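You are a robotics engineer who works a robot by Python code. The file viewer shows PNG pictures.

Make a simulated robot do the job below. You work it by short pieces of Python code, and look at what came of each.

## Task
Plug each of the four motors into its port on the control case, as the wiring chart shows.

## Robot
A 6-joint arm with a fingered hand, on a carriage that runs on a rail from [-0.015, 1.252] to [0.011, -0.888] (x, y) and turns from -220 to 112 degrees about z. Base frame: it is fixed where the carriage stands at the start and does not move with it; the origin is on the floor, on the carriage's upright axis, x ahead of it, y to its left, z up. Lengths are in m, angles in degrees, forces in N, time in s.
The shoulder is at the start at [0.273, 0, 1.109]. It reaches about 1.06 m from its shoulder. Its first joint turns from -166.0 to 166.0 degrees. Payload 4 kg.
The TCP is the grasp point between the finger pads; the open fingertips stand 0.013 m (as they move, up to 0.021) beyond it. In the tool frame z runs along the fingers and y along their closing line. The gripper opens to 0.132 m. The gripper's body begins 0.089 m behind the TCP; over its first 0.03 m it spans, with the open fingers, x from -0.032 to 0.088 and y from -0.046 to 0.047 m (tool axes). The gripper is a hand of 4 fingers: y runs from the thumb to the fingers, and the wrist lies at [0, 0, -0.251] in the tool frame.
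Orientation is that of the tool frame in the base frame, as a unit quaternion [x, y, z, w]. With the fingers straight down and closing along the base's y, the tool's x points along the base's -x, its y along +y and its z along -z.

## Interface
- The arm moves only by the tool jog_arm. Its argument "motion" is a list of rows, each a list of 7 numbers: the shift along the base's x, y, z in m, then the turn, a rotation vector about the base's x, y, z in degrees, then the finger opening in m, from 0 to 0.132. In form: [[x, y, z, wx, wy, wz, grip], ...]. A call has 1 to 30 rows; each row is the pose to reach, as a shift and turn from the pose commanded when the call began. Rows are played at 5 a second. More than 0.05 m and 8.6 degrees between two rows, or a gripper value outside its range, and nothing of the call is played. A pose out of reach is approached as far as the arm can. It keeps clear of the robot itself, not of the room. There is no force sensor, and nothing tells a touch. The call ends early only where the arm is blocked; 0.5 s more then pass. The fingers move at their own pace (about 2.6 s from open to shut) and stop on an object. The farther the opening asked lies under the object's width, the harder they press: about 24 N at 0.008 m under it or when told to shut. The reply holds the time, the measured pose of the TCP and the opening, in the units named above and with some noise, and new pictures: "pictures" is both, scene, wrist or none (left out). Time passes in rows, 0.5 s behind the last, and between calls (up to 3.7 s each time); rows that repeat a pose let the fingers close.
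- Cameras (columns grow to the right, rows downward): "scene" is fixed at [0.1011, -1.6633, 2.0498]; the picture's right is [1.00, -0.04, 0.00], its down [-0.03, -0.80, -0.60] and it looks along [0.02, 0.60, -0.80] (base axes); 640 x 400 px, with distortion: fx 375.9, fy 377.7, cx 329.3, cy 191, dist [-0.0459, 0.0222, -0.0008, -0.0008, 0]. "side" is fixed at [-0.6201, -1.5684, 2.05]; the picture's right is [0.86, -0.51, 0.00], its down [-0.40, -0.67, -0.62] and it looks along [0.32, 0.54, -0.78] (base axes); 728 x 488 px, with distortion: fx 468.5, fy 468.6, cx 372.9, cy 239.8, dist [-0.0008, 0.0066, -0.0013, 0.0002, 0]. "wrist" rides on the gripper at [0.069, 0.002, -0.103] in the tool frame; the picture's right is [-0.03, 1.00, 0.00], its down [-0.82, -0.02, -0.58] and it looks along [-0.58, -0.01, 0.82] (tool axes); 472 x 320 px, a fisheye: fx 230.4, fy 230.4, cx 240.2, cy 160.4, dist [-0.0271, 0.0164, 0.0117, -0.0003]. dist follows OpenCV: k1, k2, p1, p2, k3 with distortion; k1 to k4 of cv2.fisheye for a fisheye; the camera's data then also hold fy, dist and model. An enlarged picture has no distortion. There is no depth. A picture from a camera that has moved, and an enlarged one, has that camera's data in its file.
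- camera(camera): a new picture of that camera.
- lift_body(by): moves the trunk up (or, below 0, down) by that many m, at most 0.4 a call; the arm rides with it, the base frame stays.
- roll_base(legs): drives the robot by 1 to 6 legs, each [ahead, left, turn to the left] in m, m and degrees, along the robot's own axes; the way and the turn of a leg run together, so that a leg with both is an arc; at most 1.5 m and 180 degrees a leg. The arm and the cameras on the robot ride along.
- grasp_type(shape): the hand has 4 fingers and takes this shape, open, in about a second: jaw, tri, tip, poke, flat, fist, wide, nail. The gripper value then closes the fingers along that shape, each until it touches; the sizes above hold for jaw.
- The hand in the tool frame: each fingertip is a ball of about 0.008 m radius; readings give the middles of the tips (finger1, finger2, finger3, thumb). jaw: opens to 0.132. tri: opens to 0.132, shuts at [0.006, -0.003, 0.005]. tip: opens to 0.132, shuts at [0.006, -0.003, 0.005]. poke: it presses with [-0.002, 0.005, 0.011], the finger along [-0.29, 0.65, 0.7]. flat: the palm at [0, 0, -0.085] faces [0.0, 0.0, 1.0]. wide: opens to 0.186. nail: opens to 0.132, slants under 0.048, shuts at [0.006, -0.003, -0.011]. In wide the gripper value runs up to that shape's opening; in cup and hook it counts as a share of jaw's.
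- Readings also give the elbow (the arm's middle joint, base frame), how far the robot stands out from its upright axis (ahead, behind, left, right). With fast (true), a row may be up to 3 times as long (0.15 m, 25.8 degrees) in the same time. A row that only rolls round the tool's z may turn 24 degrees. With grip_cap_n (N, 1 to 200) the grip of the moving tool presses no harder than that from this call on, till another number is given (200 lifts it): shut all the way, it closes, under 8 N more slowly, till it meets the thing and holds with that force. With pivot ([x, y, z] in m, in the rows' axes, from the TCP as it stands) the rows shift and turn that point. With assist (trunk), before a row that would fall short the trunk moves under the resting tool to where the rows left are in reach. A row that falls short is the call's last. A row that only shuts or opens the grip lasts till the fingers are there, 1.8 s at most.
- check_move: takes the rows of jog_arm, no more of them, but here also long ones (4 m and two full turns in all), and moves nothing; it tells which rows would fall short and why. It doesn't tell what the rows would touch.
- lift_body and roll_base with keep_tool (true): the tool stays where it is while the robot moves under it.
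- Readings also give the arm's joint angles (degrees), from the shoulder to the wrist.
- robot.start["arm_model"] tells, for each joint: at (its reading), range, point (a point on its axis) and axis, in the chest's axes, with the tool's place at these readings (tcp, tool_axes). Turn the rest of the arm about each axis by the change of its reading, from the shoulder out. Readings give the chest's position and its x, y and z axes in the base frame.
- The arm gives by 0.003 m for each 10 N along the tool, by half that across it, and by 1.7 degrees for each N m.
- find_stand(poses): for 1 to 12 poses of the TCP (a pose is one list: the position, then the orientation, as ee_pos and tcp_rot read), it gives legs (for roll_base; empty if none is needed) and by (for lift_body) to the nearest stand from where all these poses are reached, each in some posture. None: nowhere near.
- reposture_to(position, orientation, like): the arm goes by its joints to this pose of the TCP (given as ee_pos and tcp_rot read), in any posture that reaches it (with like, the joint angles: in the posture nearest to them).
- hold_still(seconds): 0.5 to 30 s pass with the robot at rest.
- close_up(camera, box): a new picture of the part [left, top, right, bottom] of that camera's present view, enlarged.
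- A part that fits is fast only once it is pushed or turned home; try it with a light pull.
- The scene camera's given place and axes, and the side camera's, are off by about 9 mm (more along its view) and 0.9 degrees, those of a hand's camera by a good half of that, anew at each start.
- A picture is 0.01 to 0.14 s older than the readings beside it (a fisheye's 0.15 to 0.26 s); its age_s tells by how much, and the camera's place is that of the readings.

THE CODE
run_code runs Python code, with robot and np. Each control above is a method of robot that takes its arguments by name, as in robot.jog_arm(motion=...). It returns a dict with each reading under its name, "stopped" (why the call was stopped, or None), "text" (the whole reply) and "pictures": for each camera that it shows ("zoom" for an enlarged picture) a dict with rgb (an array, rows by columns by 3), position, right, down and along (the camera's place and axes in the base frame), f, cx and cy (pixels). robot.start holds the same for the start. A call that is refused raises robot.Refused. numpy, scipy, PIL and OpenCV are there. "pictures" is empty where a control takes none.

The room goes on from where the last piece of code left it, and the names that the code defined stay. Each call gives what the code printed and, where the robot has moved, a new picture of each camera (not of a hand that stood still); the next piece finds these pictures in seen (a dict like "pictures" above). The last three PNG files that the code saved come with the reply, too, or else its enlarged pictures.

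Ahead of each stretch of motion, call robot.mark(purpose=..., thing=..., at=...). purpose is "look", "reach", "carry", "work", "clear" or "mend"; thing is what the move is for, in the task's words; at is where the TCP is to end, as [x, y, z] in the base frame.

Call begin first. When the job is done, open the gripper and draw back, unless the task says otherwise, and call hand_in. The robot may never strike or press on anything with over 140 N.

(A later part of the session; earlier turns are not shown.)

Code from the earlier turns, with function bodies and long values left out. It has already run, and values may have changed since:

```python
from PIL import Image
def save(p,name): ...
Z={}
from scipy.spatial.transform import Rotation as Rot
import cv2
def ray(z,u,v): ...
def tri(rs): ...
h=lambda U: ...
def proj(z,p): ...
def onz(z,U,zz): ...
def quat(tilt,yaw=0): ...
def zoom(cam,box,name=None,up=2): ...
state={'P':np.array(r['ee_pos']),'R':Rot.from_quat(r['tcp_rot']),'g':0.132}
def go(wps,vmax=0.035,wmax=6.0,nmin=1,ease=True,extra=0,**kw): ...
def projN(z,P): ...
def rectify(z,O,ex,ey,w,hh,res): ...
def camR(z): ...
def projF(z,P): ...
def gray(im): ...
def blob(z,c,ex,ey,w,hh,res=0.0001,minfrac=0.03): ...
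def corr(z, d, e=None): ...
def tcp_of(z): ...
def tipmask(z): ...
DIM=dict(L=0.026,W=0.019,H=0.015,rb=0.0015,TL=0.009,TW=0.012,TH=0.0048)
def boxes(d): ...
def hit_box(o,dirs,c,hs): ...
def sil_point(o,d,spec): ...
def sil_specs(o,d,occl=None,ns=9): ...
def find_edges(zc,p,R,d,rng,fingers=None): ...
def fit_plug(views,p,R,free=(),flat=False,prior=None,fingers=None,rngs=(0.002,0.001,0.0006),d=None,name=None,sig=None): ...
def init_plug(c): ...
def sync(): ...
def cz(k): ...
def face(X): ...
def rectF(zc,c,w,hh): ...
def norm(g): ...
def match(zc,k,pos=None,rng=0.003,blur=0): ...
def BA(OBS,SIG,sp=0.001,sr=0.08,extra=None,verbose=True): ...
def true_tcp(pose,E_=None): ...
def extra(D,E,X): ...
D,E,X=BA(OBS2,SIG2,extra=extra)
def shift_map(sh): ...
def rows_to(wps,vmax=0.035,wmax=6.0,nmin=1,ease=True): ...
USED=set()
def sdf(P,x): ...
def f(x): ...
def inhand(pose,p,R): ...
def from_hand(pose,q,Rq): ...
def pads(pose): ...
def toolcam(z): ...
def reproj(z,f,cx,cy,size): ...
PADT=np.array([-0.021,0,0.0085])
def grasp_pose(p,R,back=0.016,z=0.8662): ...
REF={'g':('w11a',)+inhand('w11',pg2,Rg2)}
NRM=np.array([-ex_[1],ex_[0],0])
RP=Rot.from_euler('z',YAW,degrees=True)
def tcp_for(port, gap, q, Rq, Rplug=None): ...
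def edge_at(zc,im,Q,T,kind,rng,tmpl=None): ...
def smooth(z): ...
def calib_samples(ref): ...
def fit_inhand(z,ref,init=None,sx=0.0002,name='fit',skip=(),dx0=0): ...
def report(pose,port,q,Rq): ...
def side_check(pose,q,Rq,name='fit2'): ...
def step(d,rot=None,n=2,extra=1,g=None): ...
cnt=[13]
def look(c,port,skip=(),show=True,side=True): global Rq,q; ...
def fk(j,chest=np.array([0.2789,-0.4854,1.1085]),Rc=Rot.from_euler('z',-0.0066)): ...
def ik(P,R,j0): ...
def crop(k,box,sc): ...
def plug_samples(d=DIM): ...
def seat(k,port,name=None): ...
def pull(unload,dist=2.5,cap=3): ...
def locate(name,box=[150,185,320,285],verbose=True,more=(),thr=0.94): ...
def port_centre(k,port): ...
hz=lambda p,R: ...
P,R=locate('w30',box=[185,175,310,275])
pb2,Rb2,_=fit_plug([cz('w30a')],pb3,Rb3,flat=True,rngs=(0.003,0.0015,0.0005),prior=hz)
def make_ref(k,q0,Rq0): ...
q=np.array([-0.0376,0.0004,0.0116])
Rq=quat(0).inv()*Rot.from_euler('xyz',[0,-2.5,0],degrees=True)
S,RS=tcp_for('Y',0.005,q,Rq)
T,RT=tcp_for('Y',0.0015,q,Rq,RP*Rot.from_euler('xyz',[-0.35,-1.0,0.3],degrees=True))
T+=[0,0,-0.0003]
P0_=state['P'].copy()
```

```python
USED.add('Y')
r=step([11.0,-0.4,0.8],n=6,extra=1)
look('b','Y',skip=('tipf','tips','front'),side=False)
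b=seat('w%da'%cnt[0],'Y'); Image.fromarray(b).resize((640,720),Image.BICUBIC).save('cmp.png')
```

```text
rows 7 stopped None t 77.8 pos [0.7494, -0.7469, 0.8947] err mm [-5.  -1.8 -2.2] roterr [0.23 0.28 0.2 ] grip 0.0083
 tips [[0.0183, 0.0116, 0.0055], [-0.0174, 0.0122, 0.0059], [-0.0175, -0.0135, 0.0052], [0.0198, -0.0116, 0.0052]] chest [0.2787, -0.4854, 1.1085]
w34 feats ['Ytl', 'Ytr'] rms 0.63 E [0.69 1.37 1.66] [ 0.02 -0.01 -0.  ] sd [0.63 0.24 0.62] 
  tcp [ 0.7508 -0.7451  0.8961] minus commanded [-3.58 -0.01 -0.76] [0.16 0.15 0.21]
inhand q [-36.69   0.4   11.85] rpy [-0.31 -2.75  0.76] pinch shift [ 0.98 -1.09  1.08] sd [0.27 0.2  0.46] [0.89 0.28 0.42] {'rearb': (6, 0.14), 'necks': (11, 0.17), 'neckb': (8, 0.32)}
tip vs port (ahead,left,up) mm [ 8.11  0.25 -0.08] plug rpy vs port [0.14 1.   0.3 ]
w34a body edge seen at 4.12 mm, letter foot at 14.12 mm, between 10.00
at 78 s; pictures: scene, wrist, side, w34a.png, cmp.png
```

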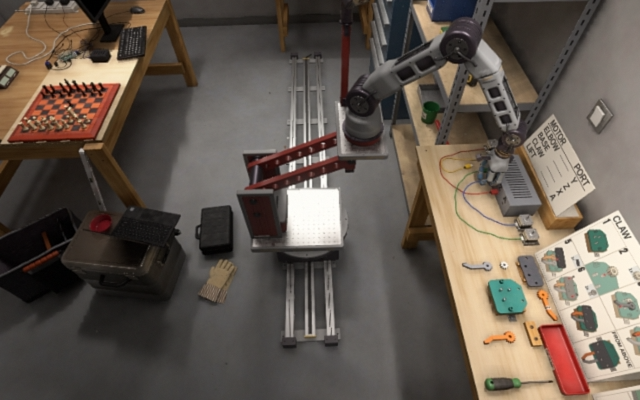

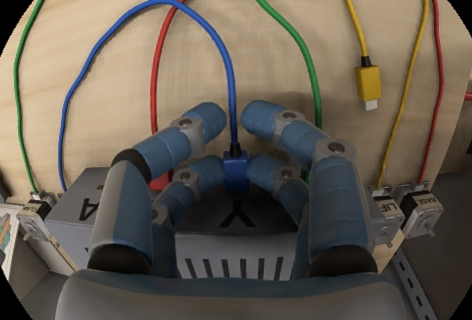

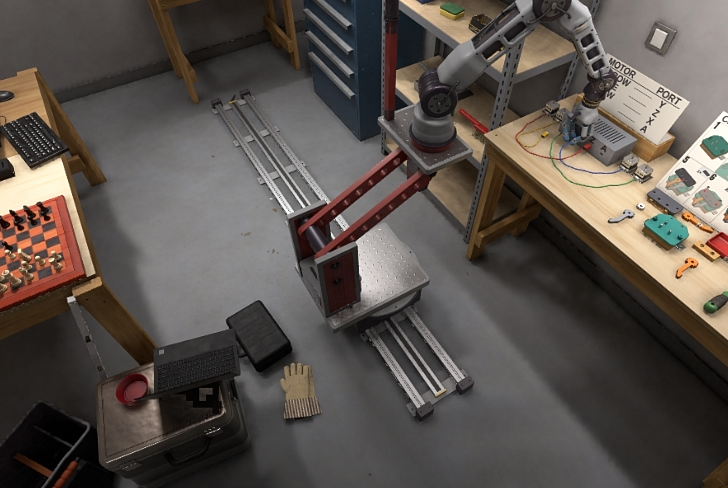

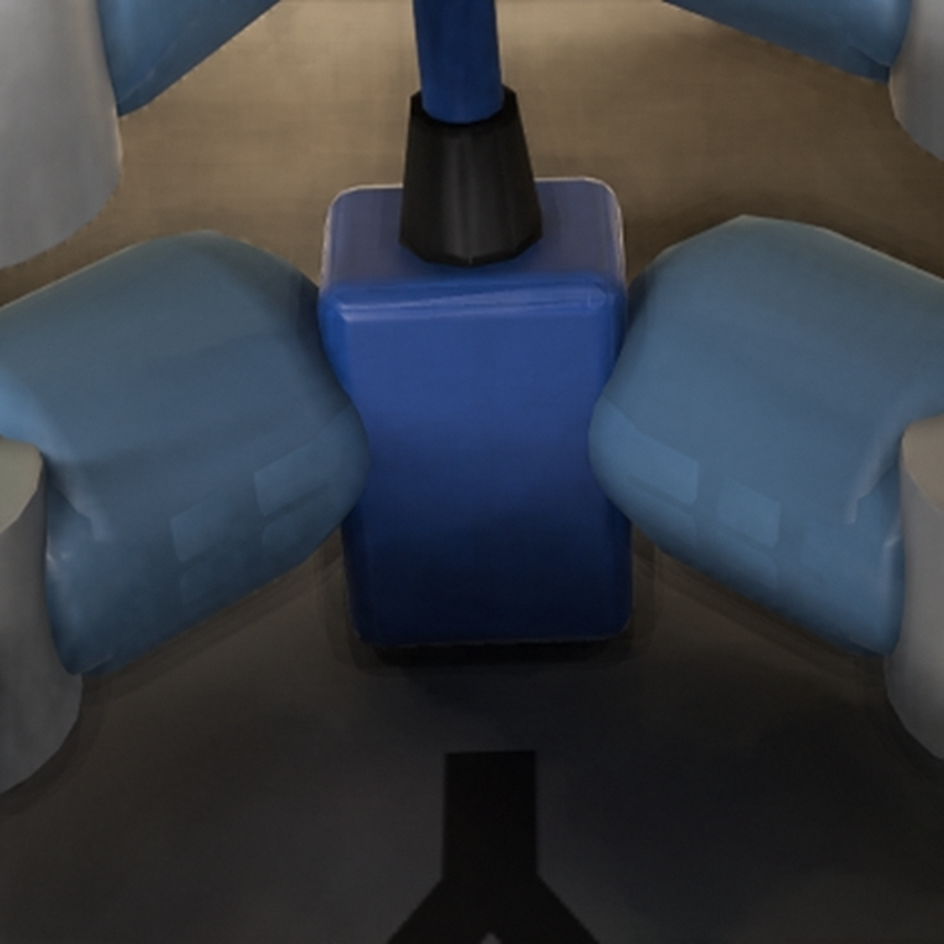

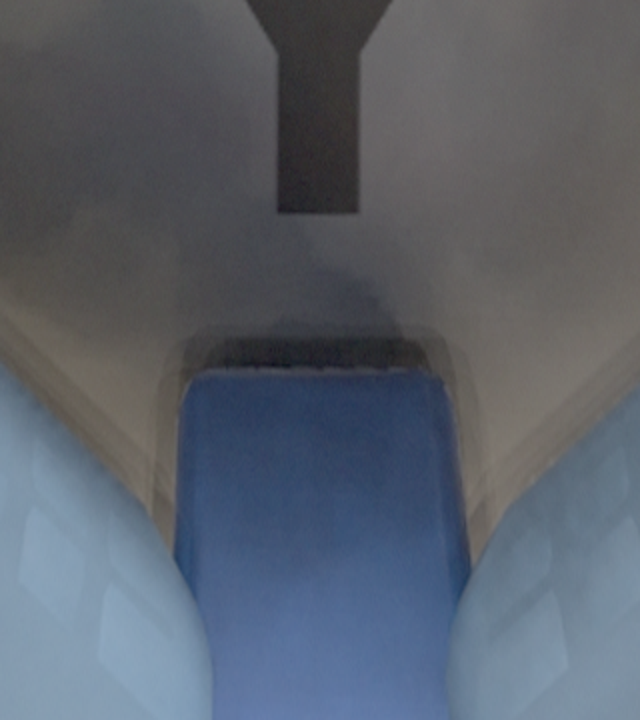

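```python
def about_pinch(d,rot):
    R2=Rot.from_rotvec(RP.apply(rot),degrees=True)*state['R']
    return state['P']+state['R'].apply(PADT)-R2.apply(PADT)+RP.apply(np.array(d)*1e-3),R2
P2,R2=about_pinch([2.2,0,0],[0,-1.6,0])
r=go([(P2,R2,0.008)],nmin=3,extra=2)
look('b','Y',skip=('tipf','tips','front'),side=False,show=False)
b=seat('w%da'%cnt[0],'Y'); Image.fromarray(b).resize((640,720),Image.BICUBIC).save('cmp.png')
```

```text
rows 5 stopped None t 78.9 pos [0.7506, -0.746, 0.8927] err mm [-5.7 -0.9 -3.6] roterr [ 0.32  0.28 -0.14] grip 0.0083
 tips [[0.0183, 0.0116, 0.0055], [-0.0174, 0.0122, 0.0059], [-0.0175, -0.0135, 0.0052], [0.0198, -0.0116, 0.0052]] chest [0.2786, -0.4852, 1.1085]
w35 feats ['Ytl', 'Ytr'] rms 0.24 E [ 0.4   0.36 -0.42] [-0.01  0.01 -0.01] sd [0.56 0.24 0.51] 
  tcp [ 0.7509 -0.7448  0.8953] minus commanded [-5.41  0.26 -1.  ] [ 0.35  0.24 -0.21]
inhand q [-36.78   0.43  11.91] rpy [-0.56 -3.23  0.62] pinch shift [ 0.91 -1.    1.27] sd [0.29 0.21 0.49] [0.94 0.28 0.46] {'rearb': (6, 0.14), 'necks': (12, 0.92), 'neckb': (8, 0.31)}
tip vs port (ahead,left,up) mm [8.67 0.25 0.31] plug rpy vs port [ 0.06 -0.98 -0.28]
w35a body edge seen at 4.75 mm, letter foot at 14.12 mm, between 9.38
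at 79 s; pictures: scene, wrist, side, cmp.png
```

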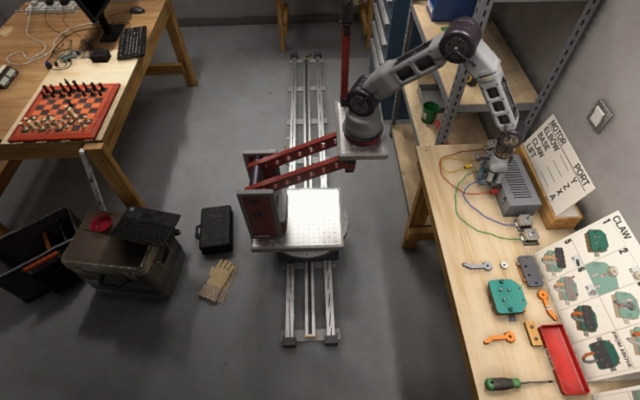

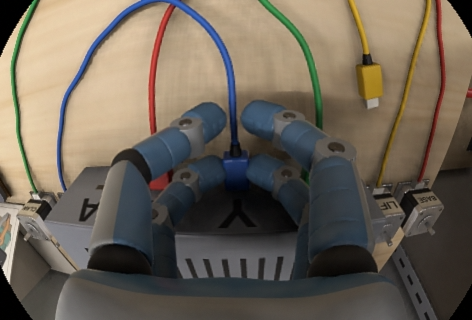

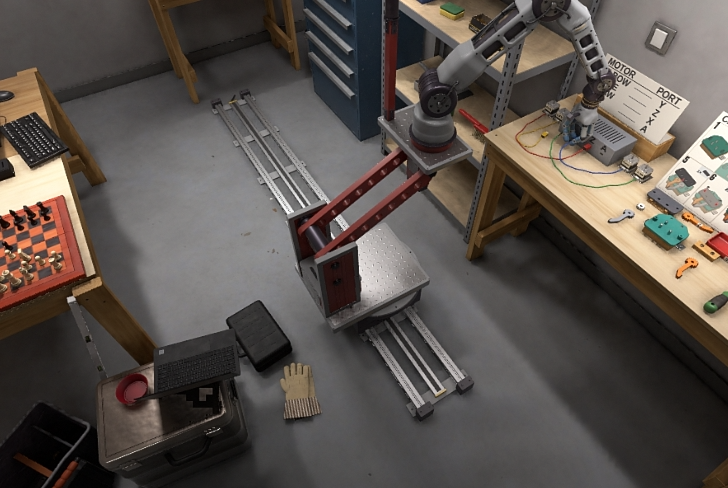

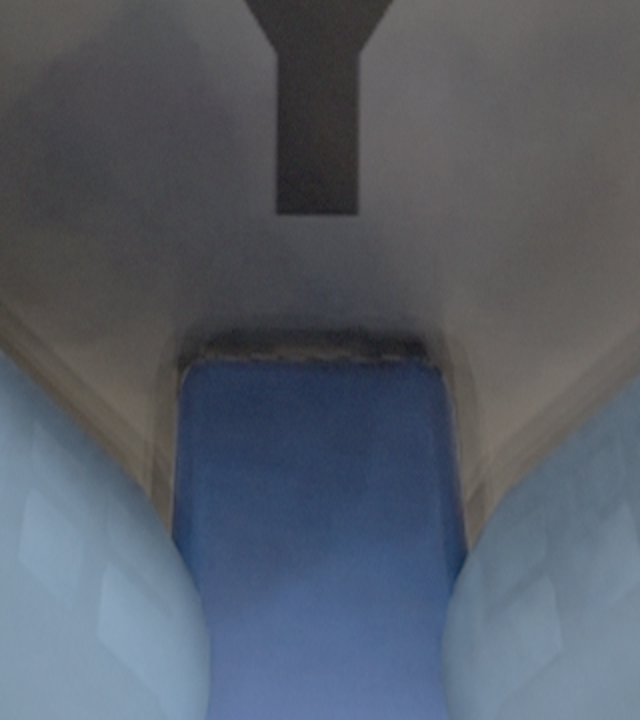

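```python
r=pull(5.0,3.0)
look('b','Y',skip=('tipf','tips','front'),side=False,show=False)
b=seat('w%da'%cnt[0],'Y')
zoom('scene',[435,145,500,205],'c36'); zoom('side',[515,115,595,175],'s36')
z=zoom('wrist',[325,40,415,130],'w36b'); z['pose']='w%d'%cnt[0]
py,Ry,_=fit_plug([cz('c36'),cz('s36'),cz('w36b')],[0.727,-0.638,0.85435],Rot.from_euler('z',15,degrees=True),flat=True,rngs=(0.005,0.003,0.0015,0.0008),prior=hz)
```

```text
rows 5 stopped None t 80.4 pos [0.7498, -0.747, 0.8933] err mm [ 1.5 -1.8 -3. ] roterr [ 0.2  -0.07 -0.03] grip 0.0083
 tips [[0.0183, 0.0116, 0.0055], [-0.0174, 0.0122, 0.0059], [-0.0175, -0.0135, 0.0052], [0.0198, -0.0116, 0.0052]] chest [0.2791, -0.4854, 1.1084]
w36 feats ['Ytl', 'Ytr'] rms 0.42 E [1.13 1.92 0.48] [ 0.   -0.01  0.02] sd [0.57 0.25 0.51] 
  tcp [ 0.7494 -0.7454  0.8956] minus commanded [ 1.14 -0.15 -0.69] [ 0.21 -0.21 -0.14]
inhand q [-37.51   0.81  11.68] rpy [-0.22 -2.    1.69] pinch shift [ 0.11 -0.95  0.69] sd [0.19 0.2  0.32] [0.84 0.27 0.41] {'rearb': (6, 0.12), 'necks': (11, 0.19), 'neckb': (8, 0.35)}
tip vs port (ahead,left,up) mm [8.06 0.31 1.  ] plug rpy vs port [ 0.3  -0.21  0.87]
w36a body edge seen at 4.75 mm, letter foot at 14.12 mm, between 9.38
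fit p [ 0.728  -0.6392  0.8544] rpy [-0.02  0.   16.79] n [28, 25, 61] rms 1.41 sd mm [0.03 0.04 0.02] deg [0.11 0.11 0.18] {}
at 80 s; pictures: scene, wrist, side, c36.png, s36.png, w36b.png
```

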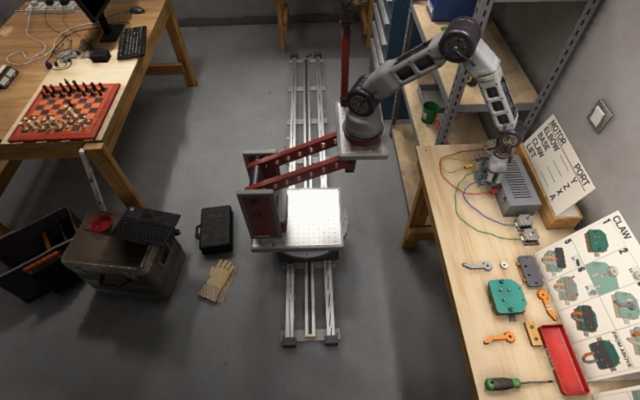

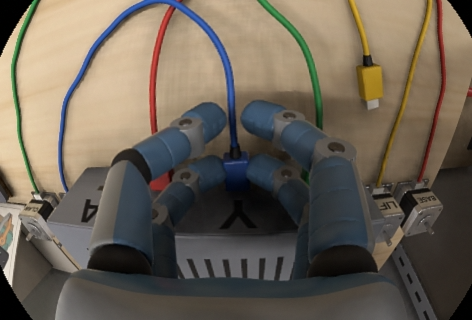

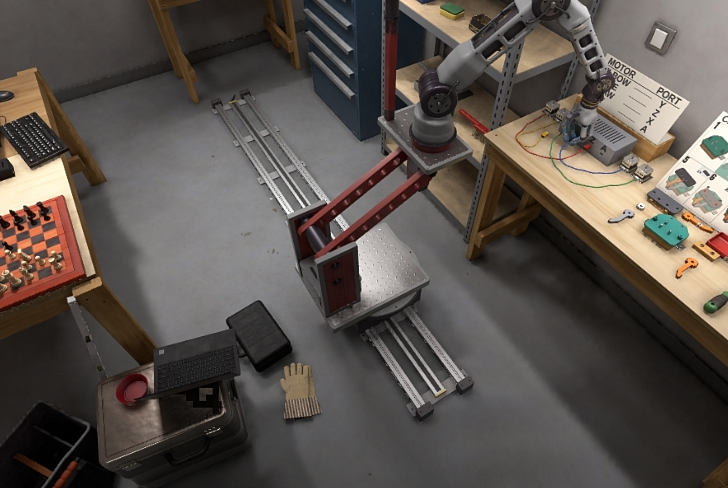

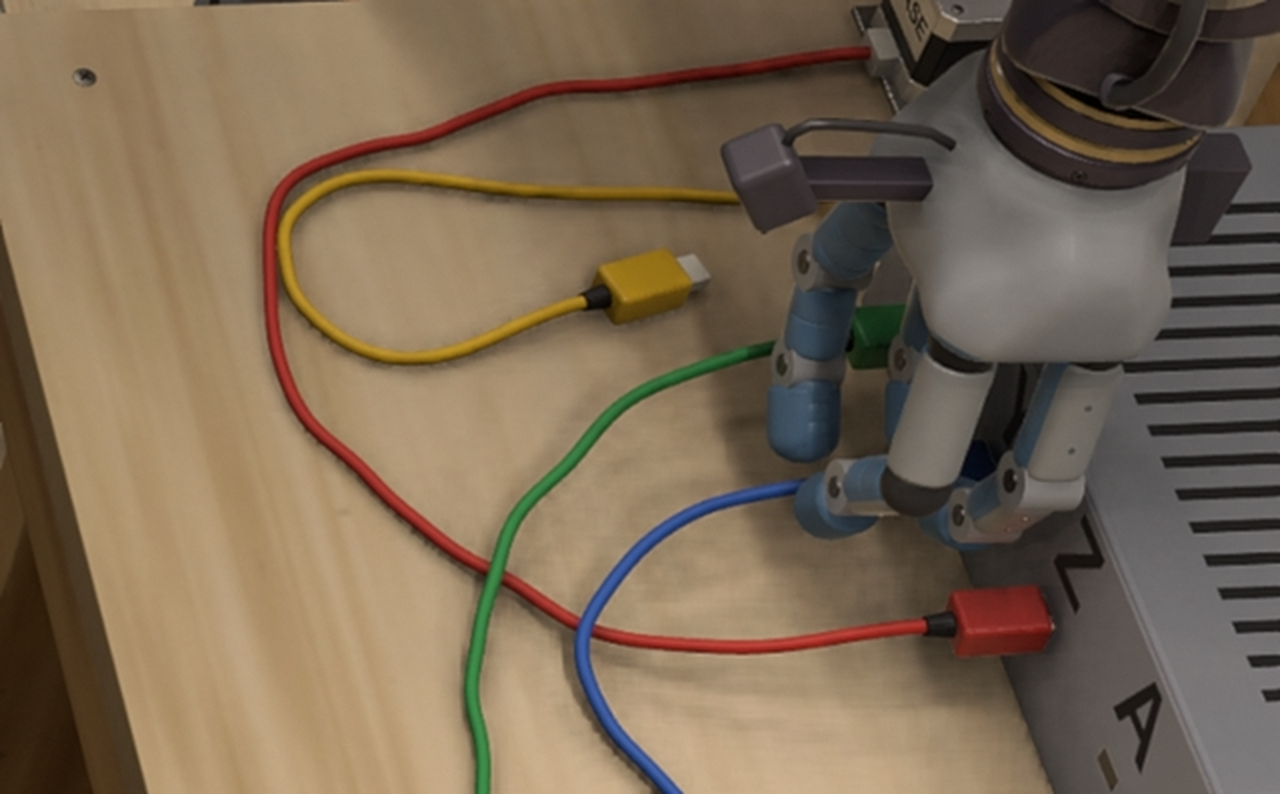

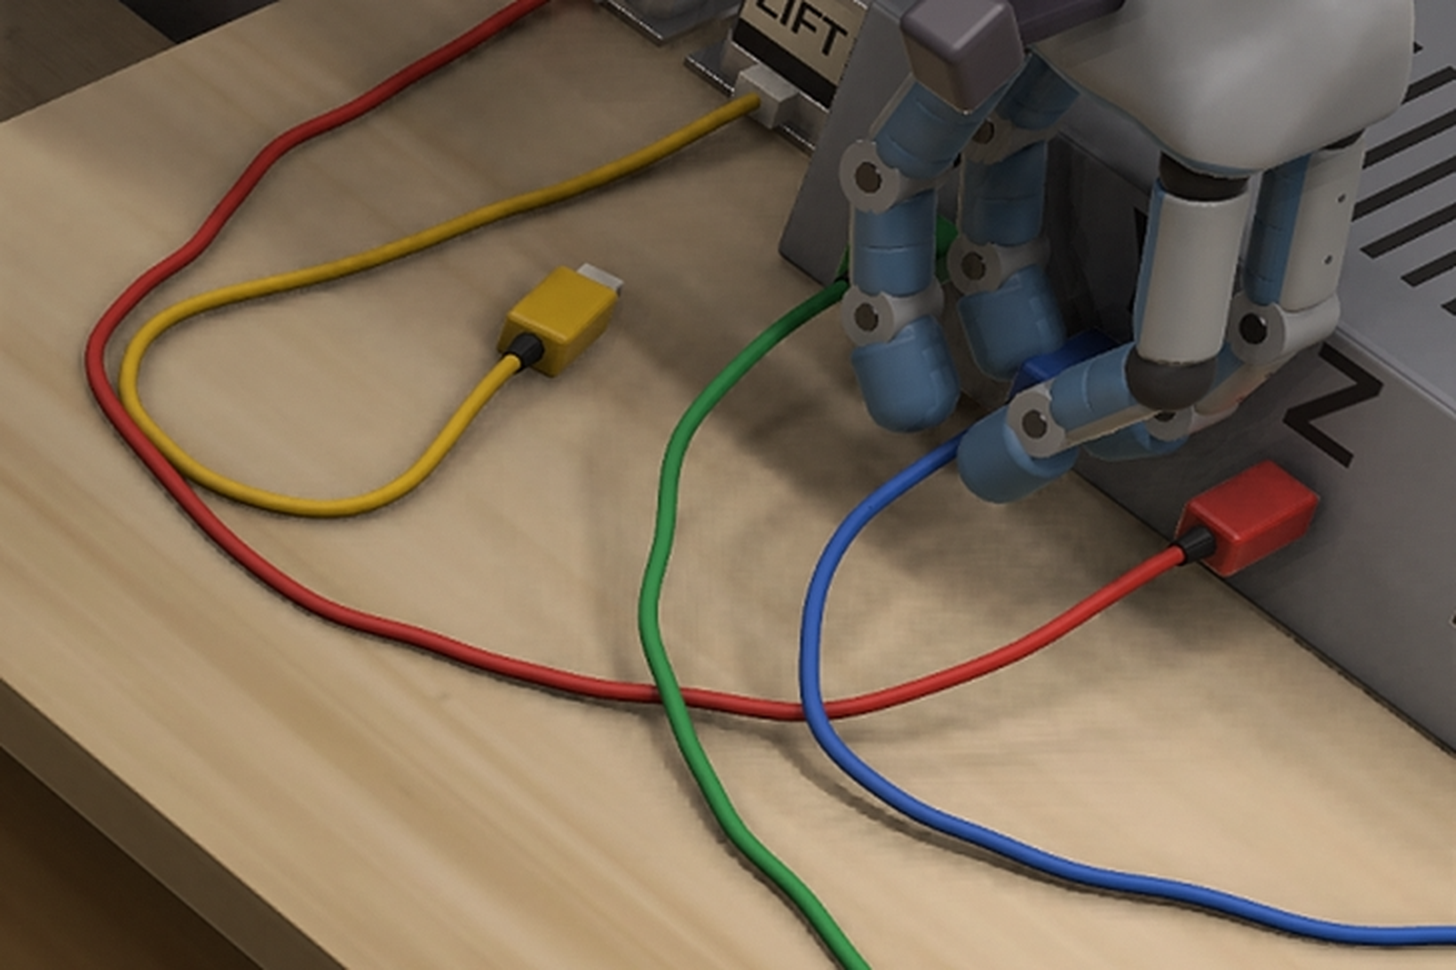

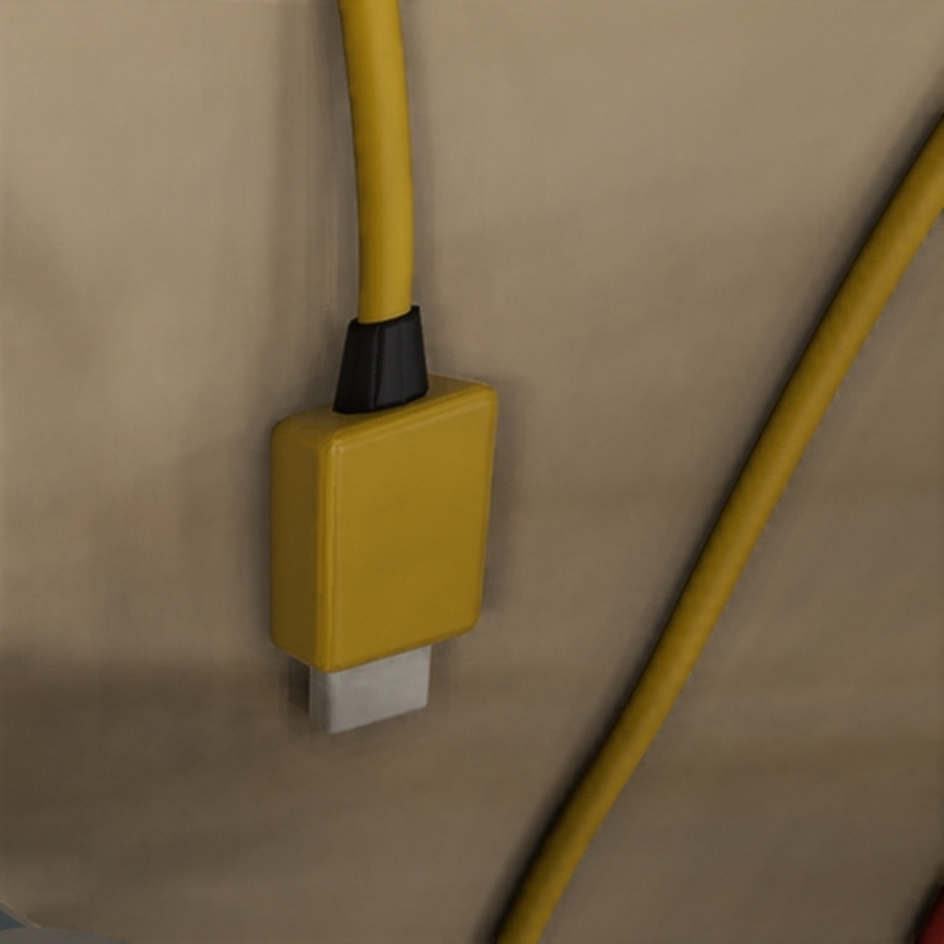

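```python
def seated(port,views,name=None):
    p,R,_=fit_plug([cz(k) for k in views],X[port],RP,rngs=(0.002,0.001,0.0008),name=name,d=dict(DIM,TL=0.0))
    print(port,'body front vs port (ahead,left,up) mm',(RP.inv().apply(p-X[port])*1e3).round(2))
seated('Z',['c36','s36'])
robot.mark(purpose='clear',thing='plug of the ELBOW motor',at=(state['P']+[-0.008,0,0.022]).tolist())
r=go([(state['P']+NRM*0.001,state['R'],0.026)],nmin=1,extra=2,grip_cap_n=200)
G,RG=grasp_pose(py,Ry,z=0.8657); print(G)
robot.mark(purpose='reach',thing='plug of the LIFT motor',at=G.tolist())
P0_=state['P'].copy()
r=go([(P0_+[-0.004,0,0.012],state['R'],0.026),(P0_+[-0.014,0.008,0.025],quat(-1,2),0.026),(np.array([0.710,-0.695,0.920]),quat(0,9),0.025),(G+[0.001,-0.006,0.038],quat(0,15.5),0.023),(G+[0,0,0.019],RG,0.0225)],vmax=0.02,wmax=4,extra=2)
P,R=locate('w37',box=[150,175,290,285])
z=zoom('wrist',[197,125,275,203],'w37a'); z['pose']='w37'
py2,Ry2,_=fit_plug([cz('w37a')],py,Ry,flat=True,rngs=(0.003,0.0015,0.0005),prior=hz)
zoom('side',[550,120,620,170],'s37')
```

```text
fit p [ 0.7864 -0.8     0.8822] rpy [-0.09 -6.44 -1.56] n [40, 40] rms 0.37 sd mm [0.2  0.16 0.23] deg [1.29 1.06 0.6 ] {}
Z body front vs port (ahead,left,up) mm [-1.74 -0.48  0.42]
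rows 3 stopped None t 81.9 pos [0.7497, -0.7462, 0.8931] err mm [ 0.4 -1.  -3.2] roterr [ 0.2   0.05 -0.03] grip 0.0255
 tips [[0.0181, 0.0213, 0.0045], [-0.0177, 0.0146, 0.0031], [-0.0175, -0.0134, 0.0031], [0.0185, -0.021, 0.0047]] chest [0.2791, -0.4854, 1.1084]
[ 0.6926427  -0.65028524  0.8657    ]
rows 13 stopped None t 84.9 pos [0.6932, -0.6534, 0.8809] err mm [ 0.6 -3.1 -3.8] roterr [-0.08 -0.24  0.23] grip 0.022
 tips [[0.0173, 0.0197, 0.0047], [-0.018, 0.0186, 0.005], [-0.0179, -0.0184, 0.005], [0.0191, -0.0186, 0.0062]] chest [0.2789, -0.4854, 1.1084]
w37 feats [] rms 0.0 E [0.8 0.8 0. ] [0. 0. 0.] sd [1. 1. 1.] 
  tcp [ 0.6927 -0.6523  0.8825] minus commanded [ 0.03 -2.04 -2.16] [-0.19 -0.17  0.26]
fit p [ 0.7284 -0.64    0.8544] rpy [ 0.12 -0.36 16.61] n [64] rms 2.6 sd mm [0.04 0.05 0.03] deg [0.26 0.3  0.14] {}
at 85 s; pictures: scene, wrist, side, w37a.png, s37.png
```

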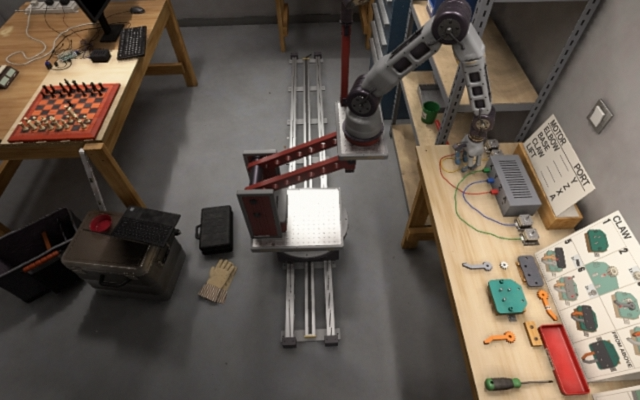

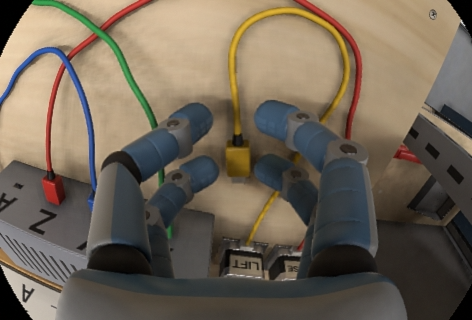

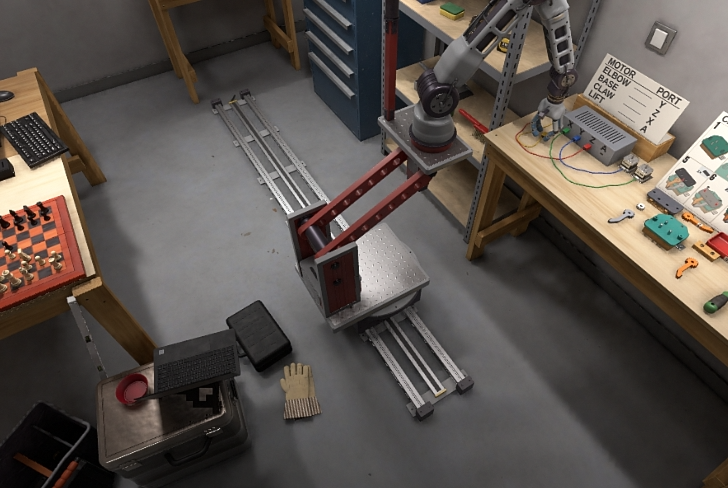

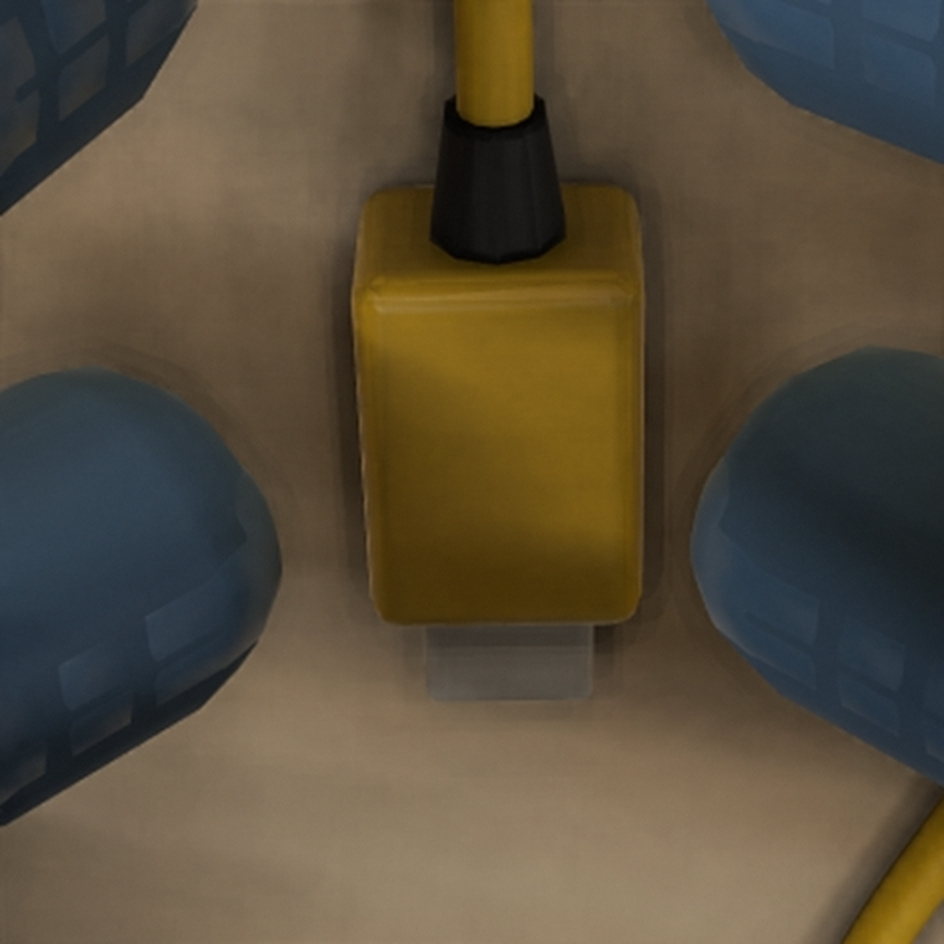

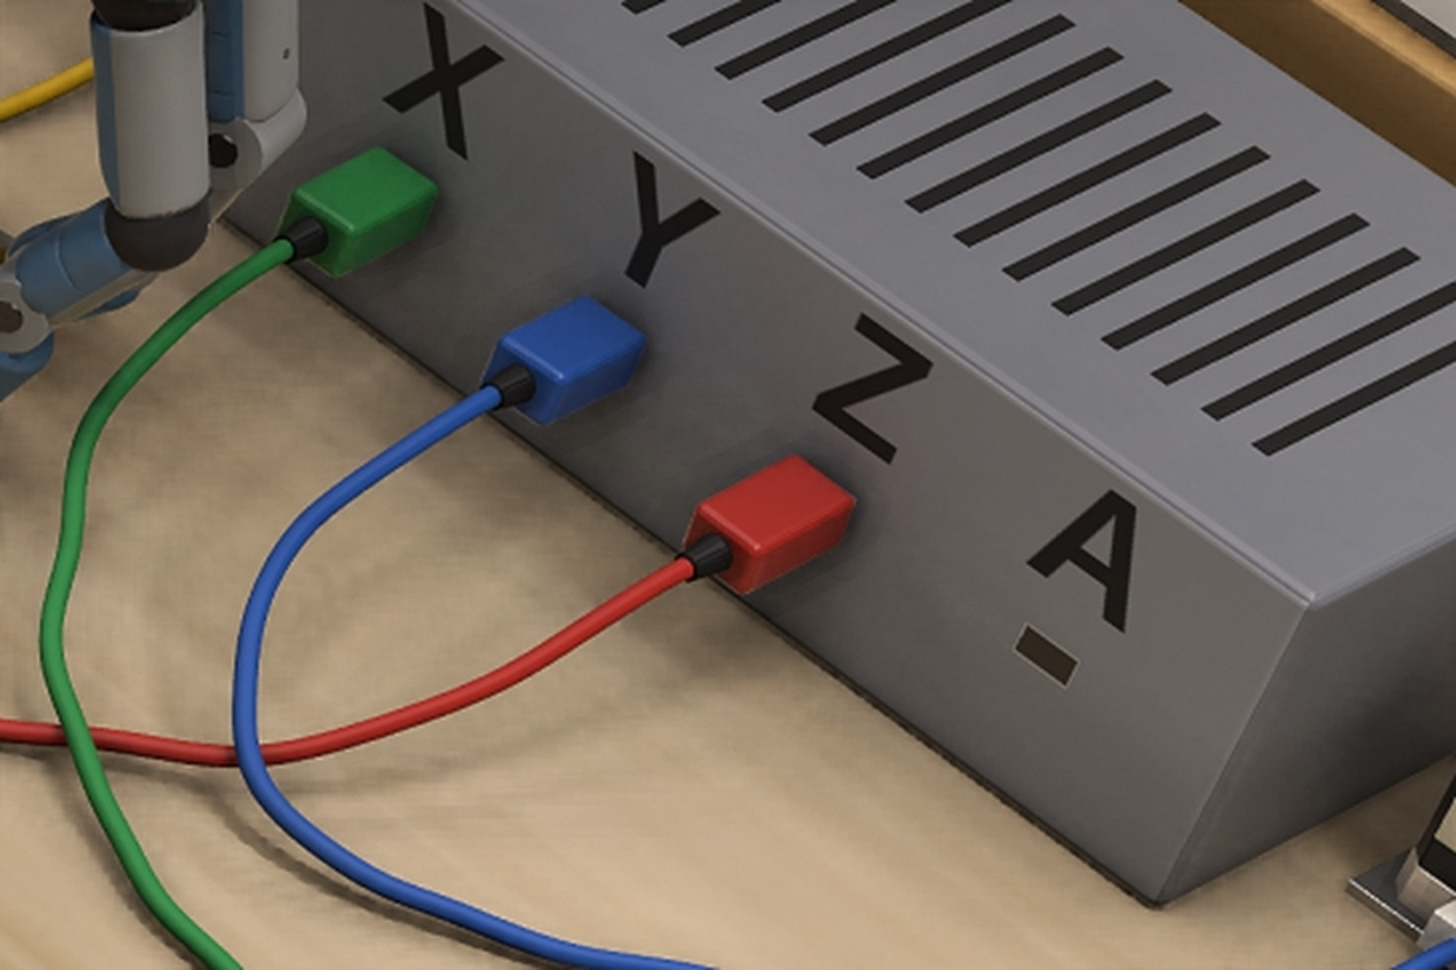

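```python
zoom('side',[560,122,604,153],'s37b'); zoom('scene',[478,168,514,200],'c37b')
for port in 'XYZ': seated(port,['s37b','c37b'],name=None)
zoom('wrist',[20,150,110,230],'w37b')
```

```text
fit p [ 0.7862 -0.6901  0.882 ] rpy [-0.83  0.36  2.5 ] n [42, 30] rms 0.6 sd mm [0.11 0.11 0.14] deg [0.61 0.4  0.31] {}
X body front vs port (ahead,left,up) mm [-0.56 -0.66  0.17]
fit p [ 0.7865 -0.7451  0.8822] rpy [-1.02  2.21  2.08] n [42, 40] rms 0.62 sd mm [0.11 0.1  0.14] deg [0.58 0.37 0.28] {}
Y body front vs port (ahead,left,up) mm [-1.04 -0.36  0.37]
fit p [ 0.7869 -0.7998  0.8814] rpy [-0.38 -5.73 -1.88] n [41, 40] rms 0.93 sd mm [0.13 0.11 0.16] deg [0.73 0.53 0.33] {}
Z body front vs port (ahead,left,up) mm [-1.15 -0.24 -0.38]
at 85 s; pictures: s37b.png, c37b.png, w37b.png
```

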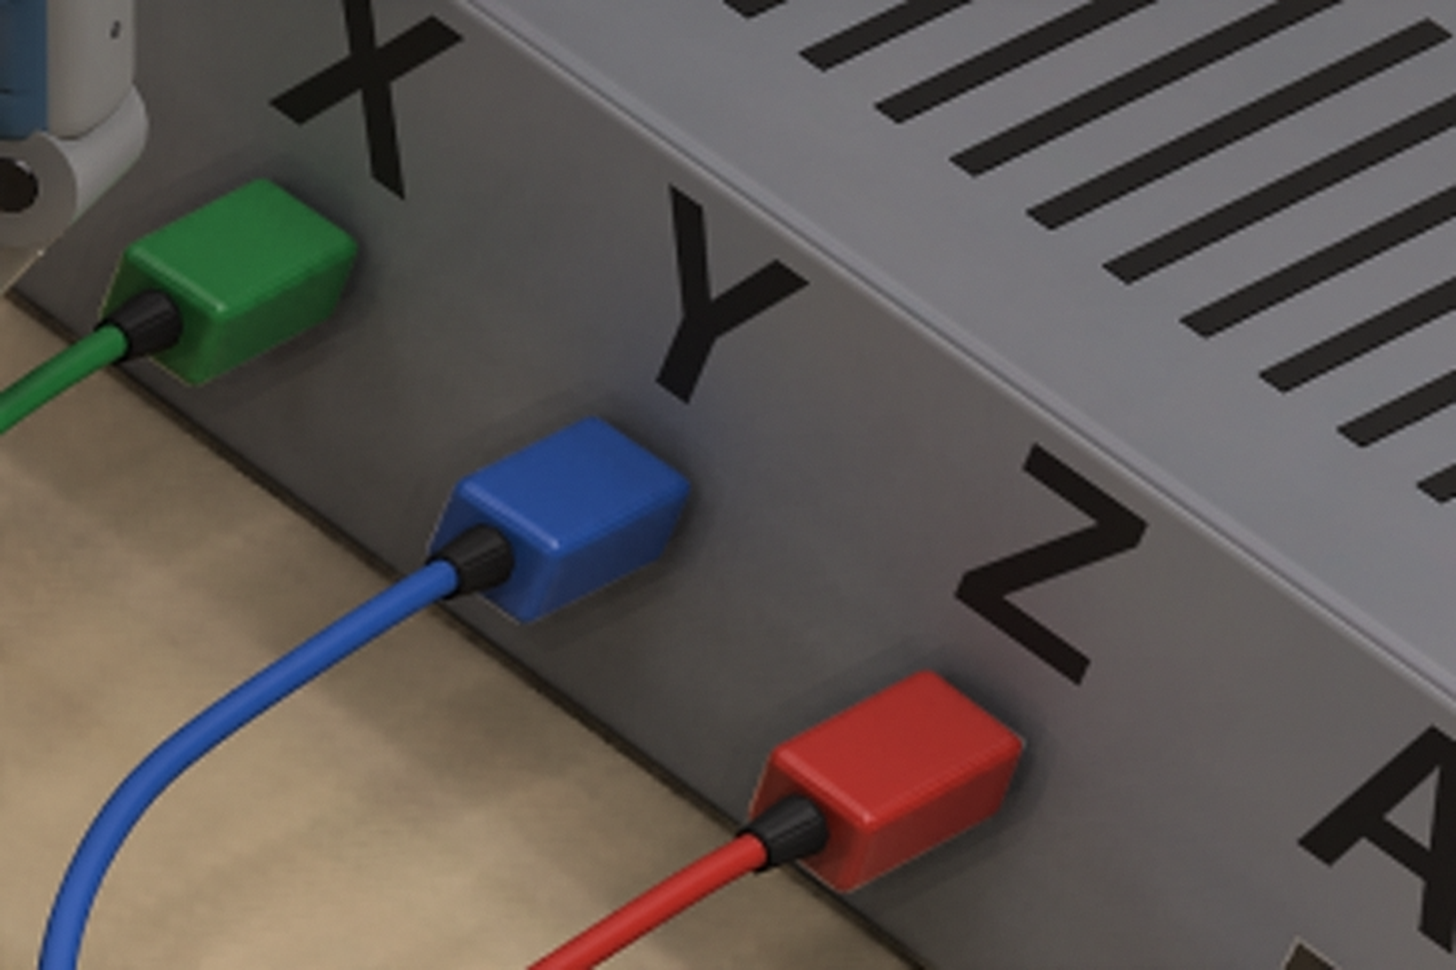

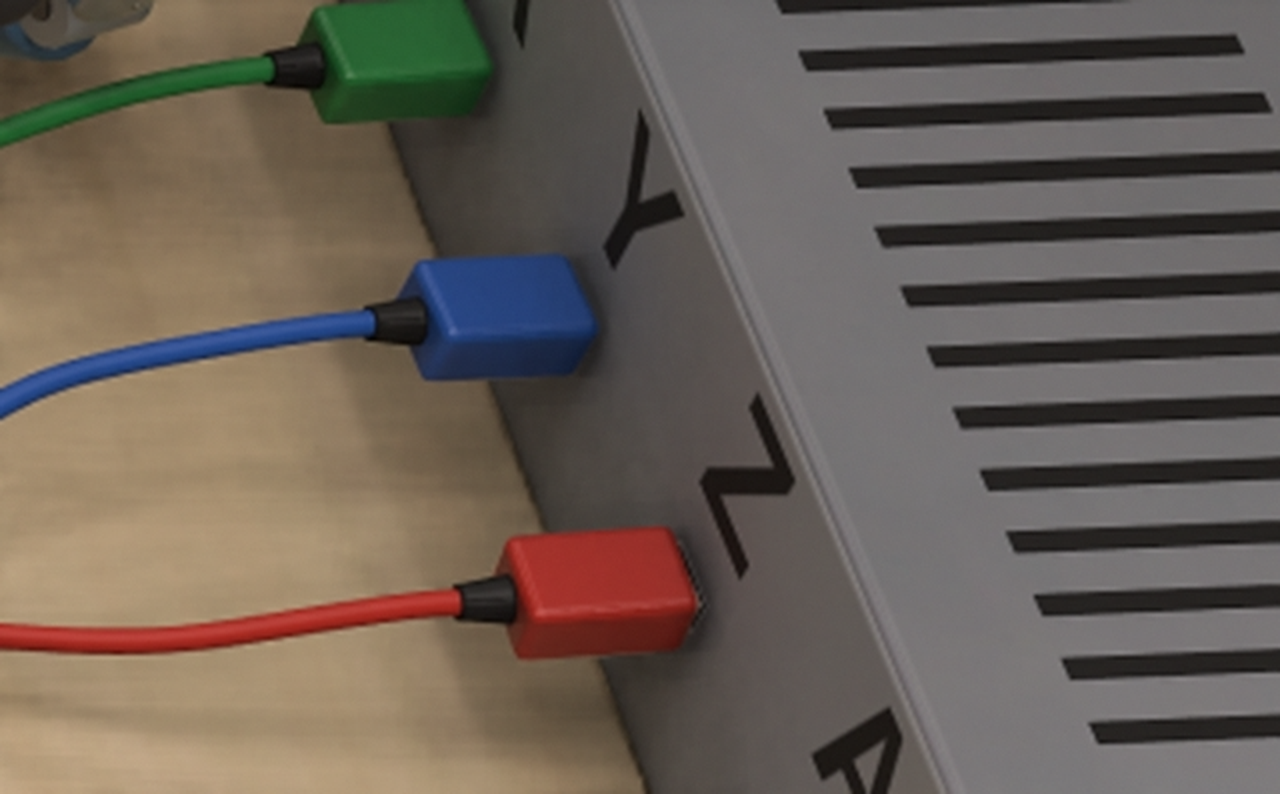

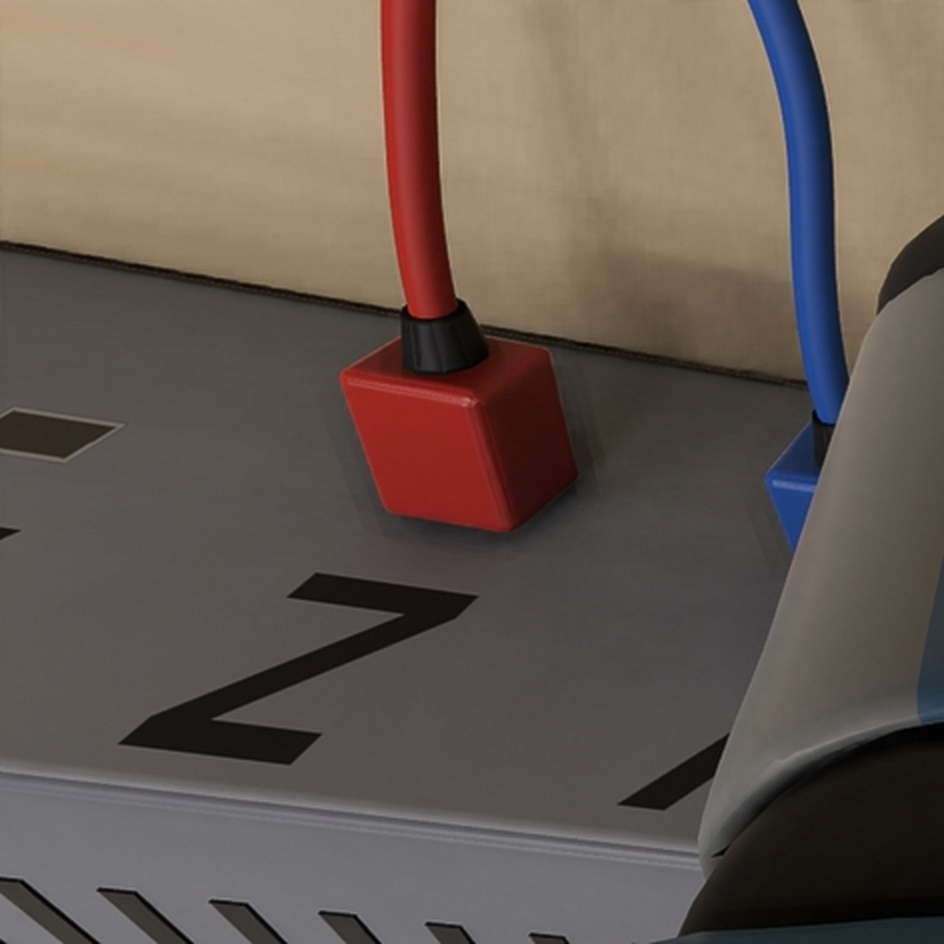

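```python
def around(k,p,half=0.03,size=500):
    zc=cz(k); c=proj(zc,p); hp=half*zc['f']/((p-zc['position'])@zc['along']); sc=size/2/hp
    A=np.array([[sc,0,size/2-sc*c[0]],[0,sc,size/2-sc*c[1]]]); im=cv2.warpAffine(zc['rgb'],A,(size,size),flags=cv2.INTER_CUBIC)
    d=DIM; 
    for x in (0,-d['L']):
        for y in (-1,1):
            for zz in (-1,1):
                u=A@np.r_[proj(zc,PORT_+RP.apply([x,y*d['W']/2,zz*d['H']/2])),1]; cv2.circle(im,(int(round(u[0])),int(round(u[1]))),2,(255,255,0),-1)
    cv2.putText(im,k,(10,25),0,0.8,(255,255,255),2); return im
PORT_=X['Z']; a=[around(k,X['Z']-NRM*0.012) for k in ['s28','s29','s30','s37b']]; b=[around(k,X['Z']-NRM*0.012) for k in ['c31','c36','c37b','s36']]
PORT_=X['X']; c=[around(k,X['X']-NRM*0.012) for k in ['s21','s26','s30','s37b']]
Image.fromarray(np.vstack([np.hstack(a),np.hstack(b),np.hstack(c)])).save('hist.png')
```

```text
at 85 s; pictures: hist.png
```

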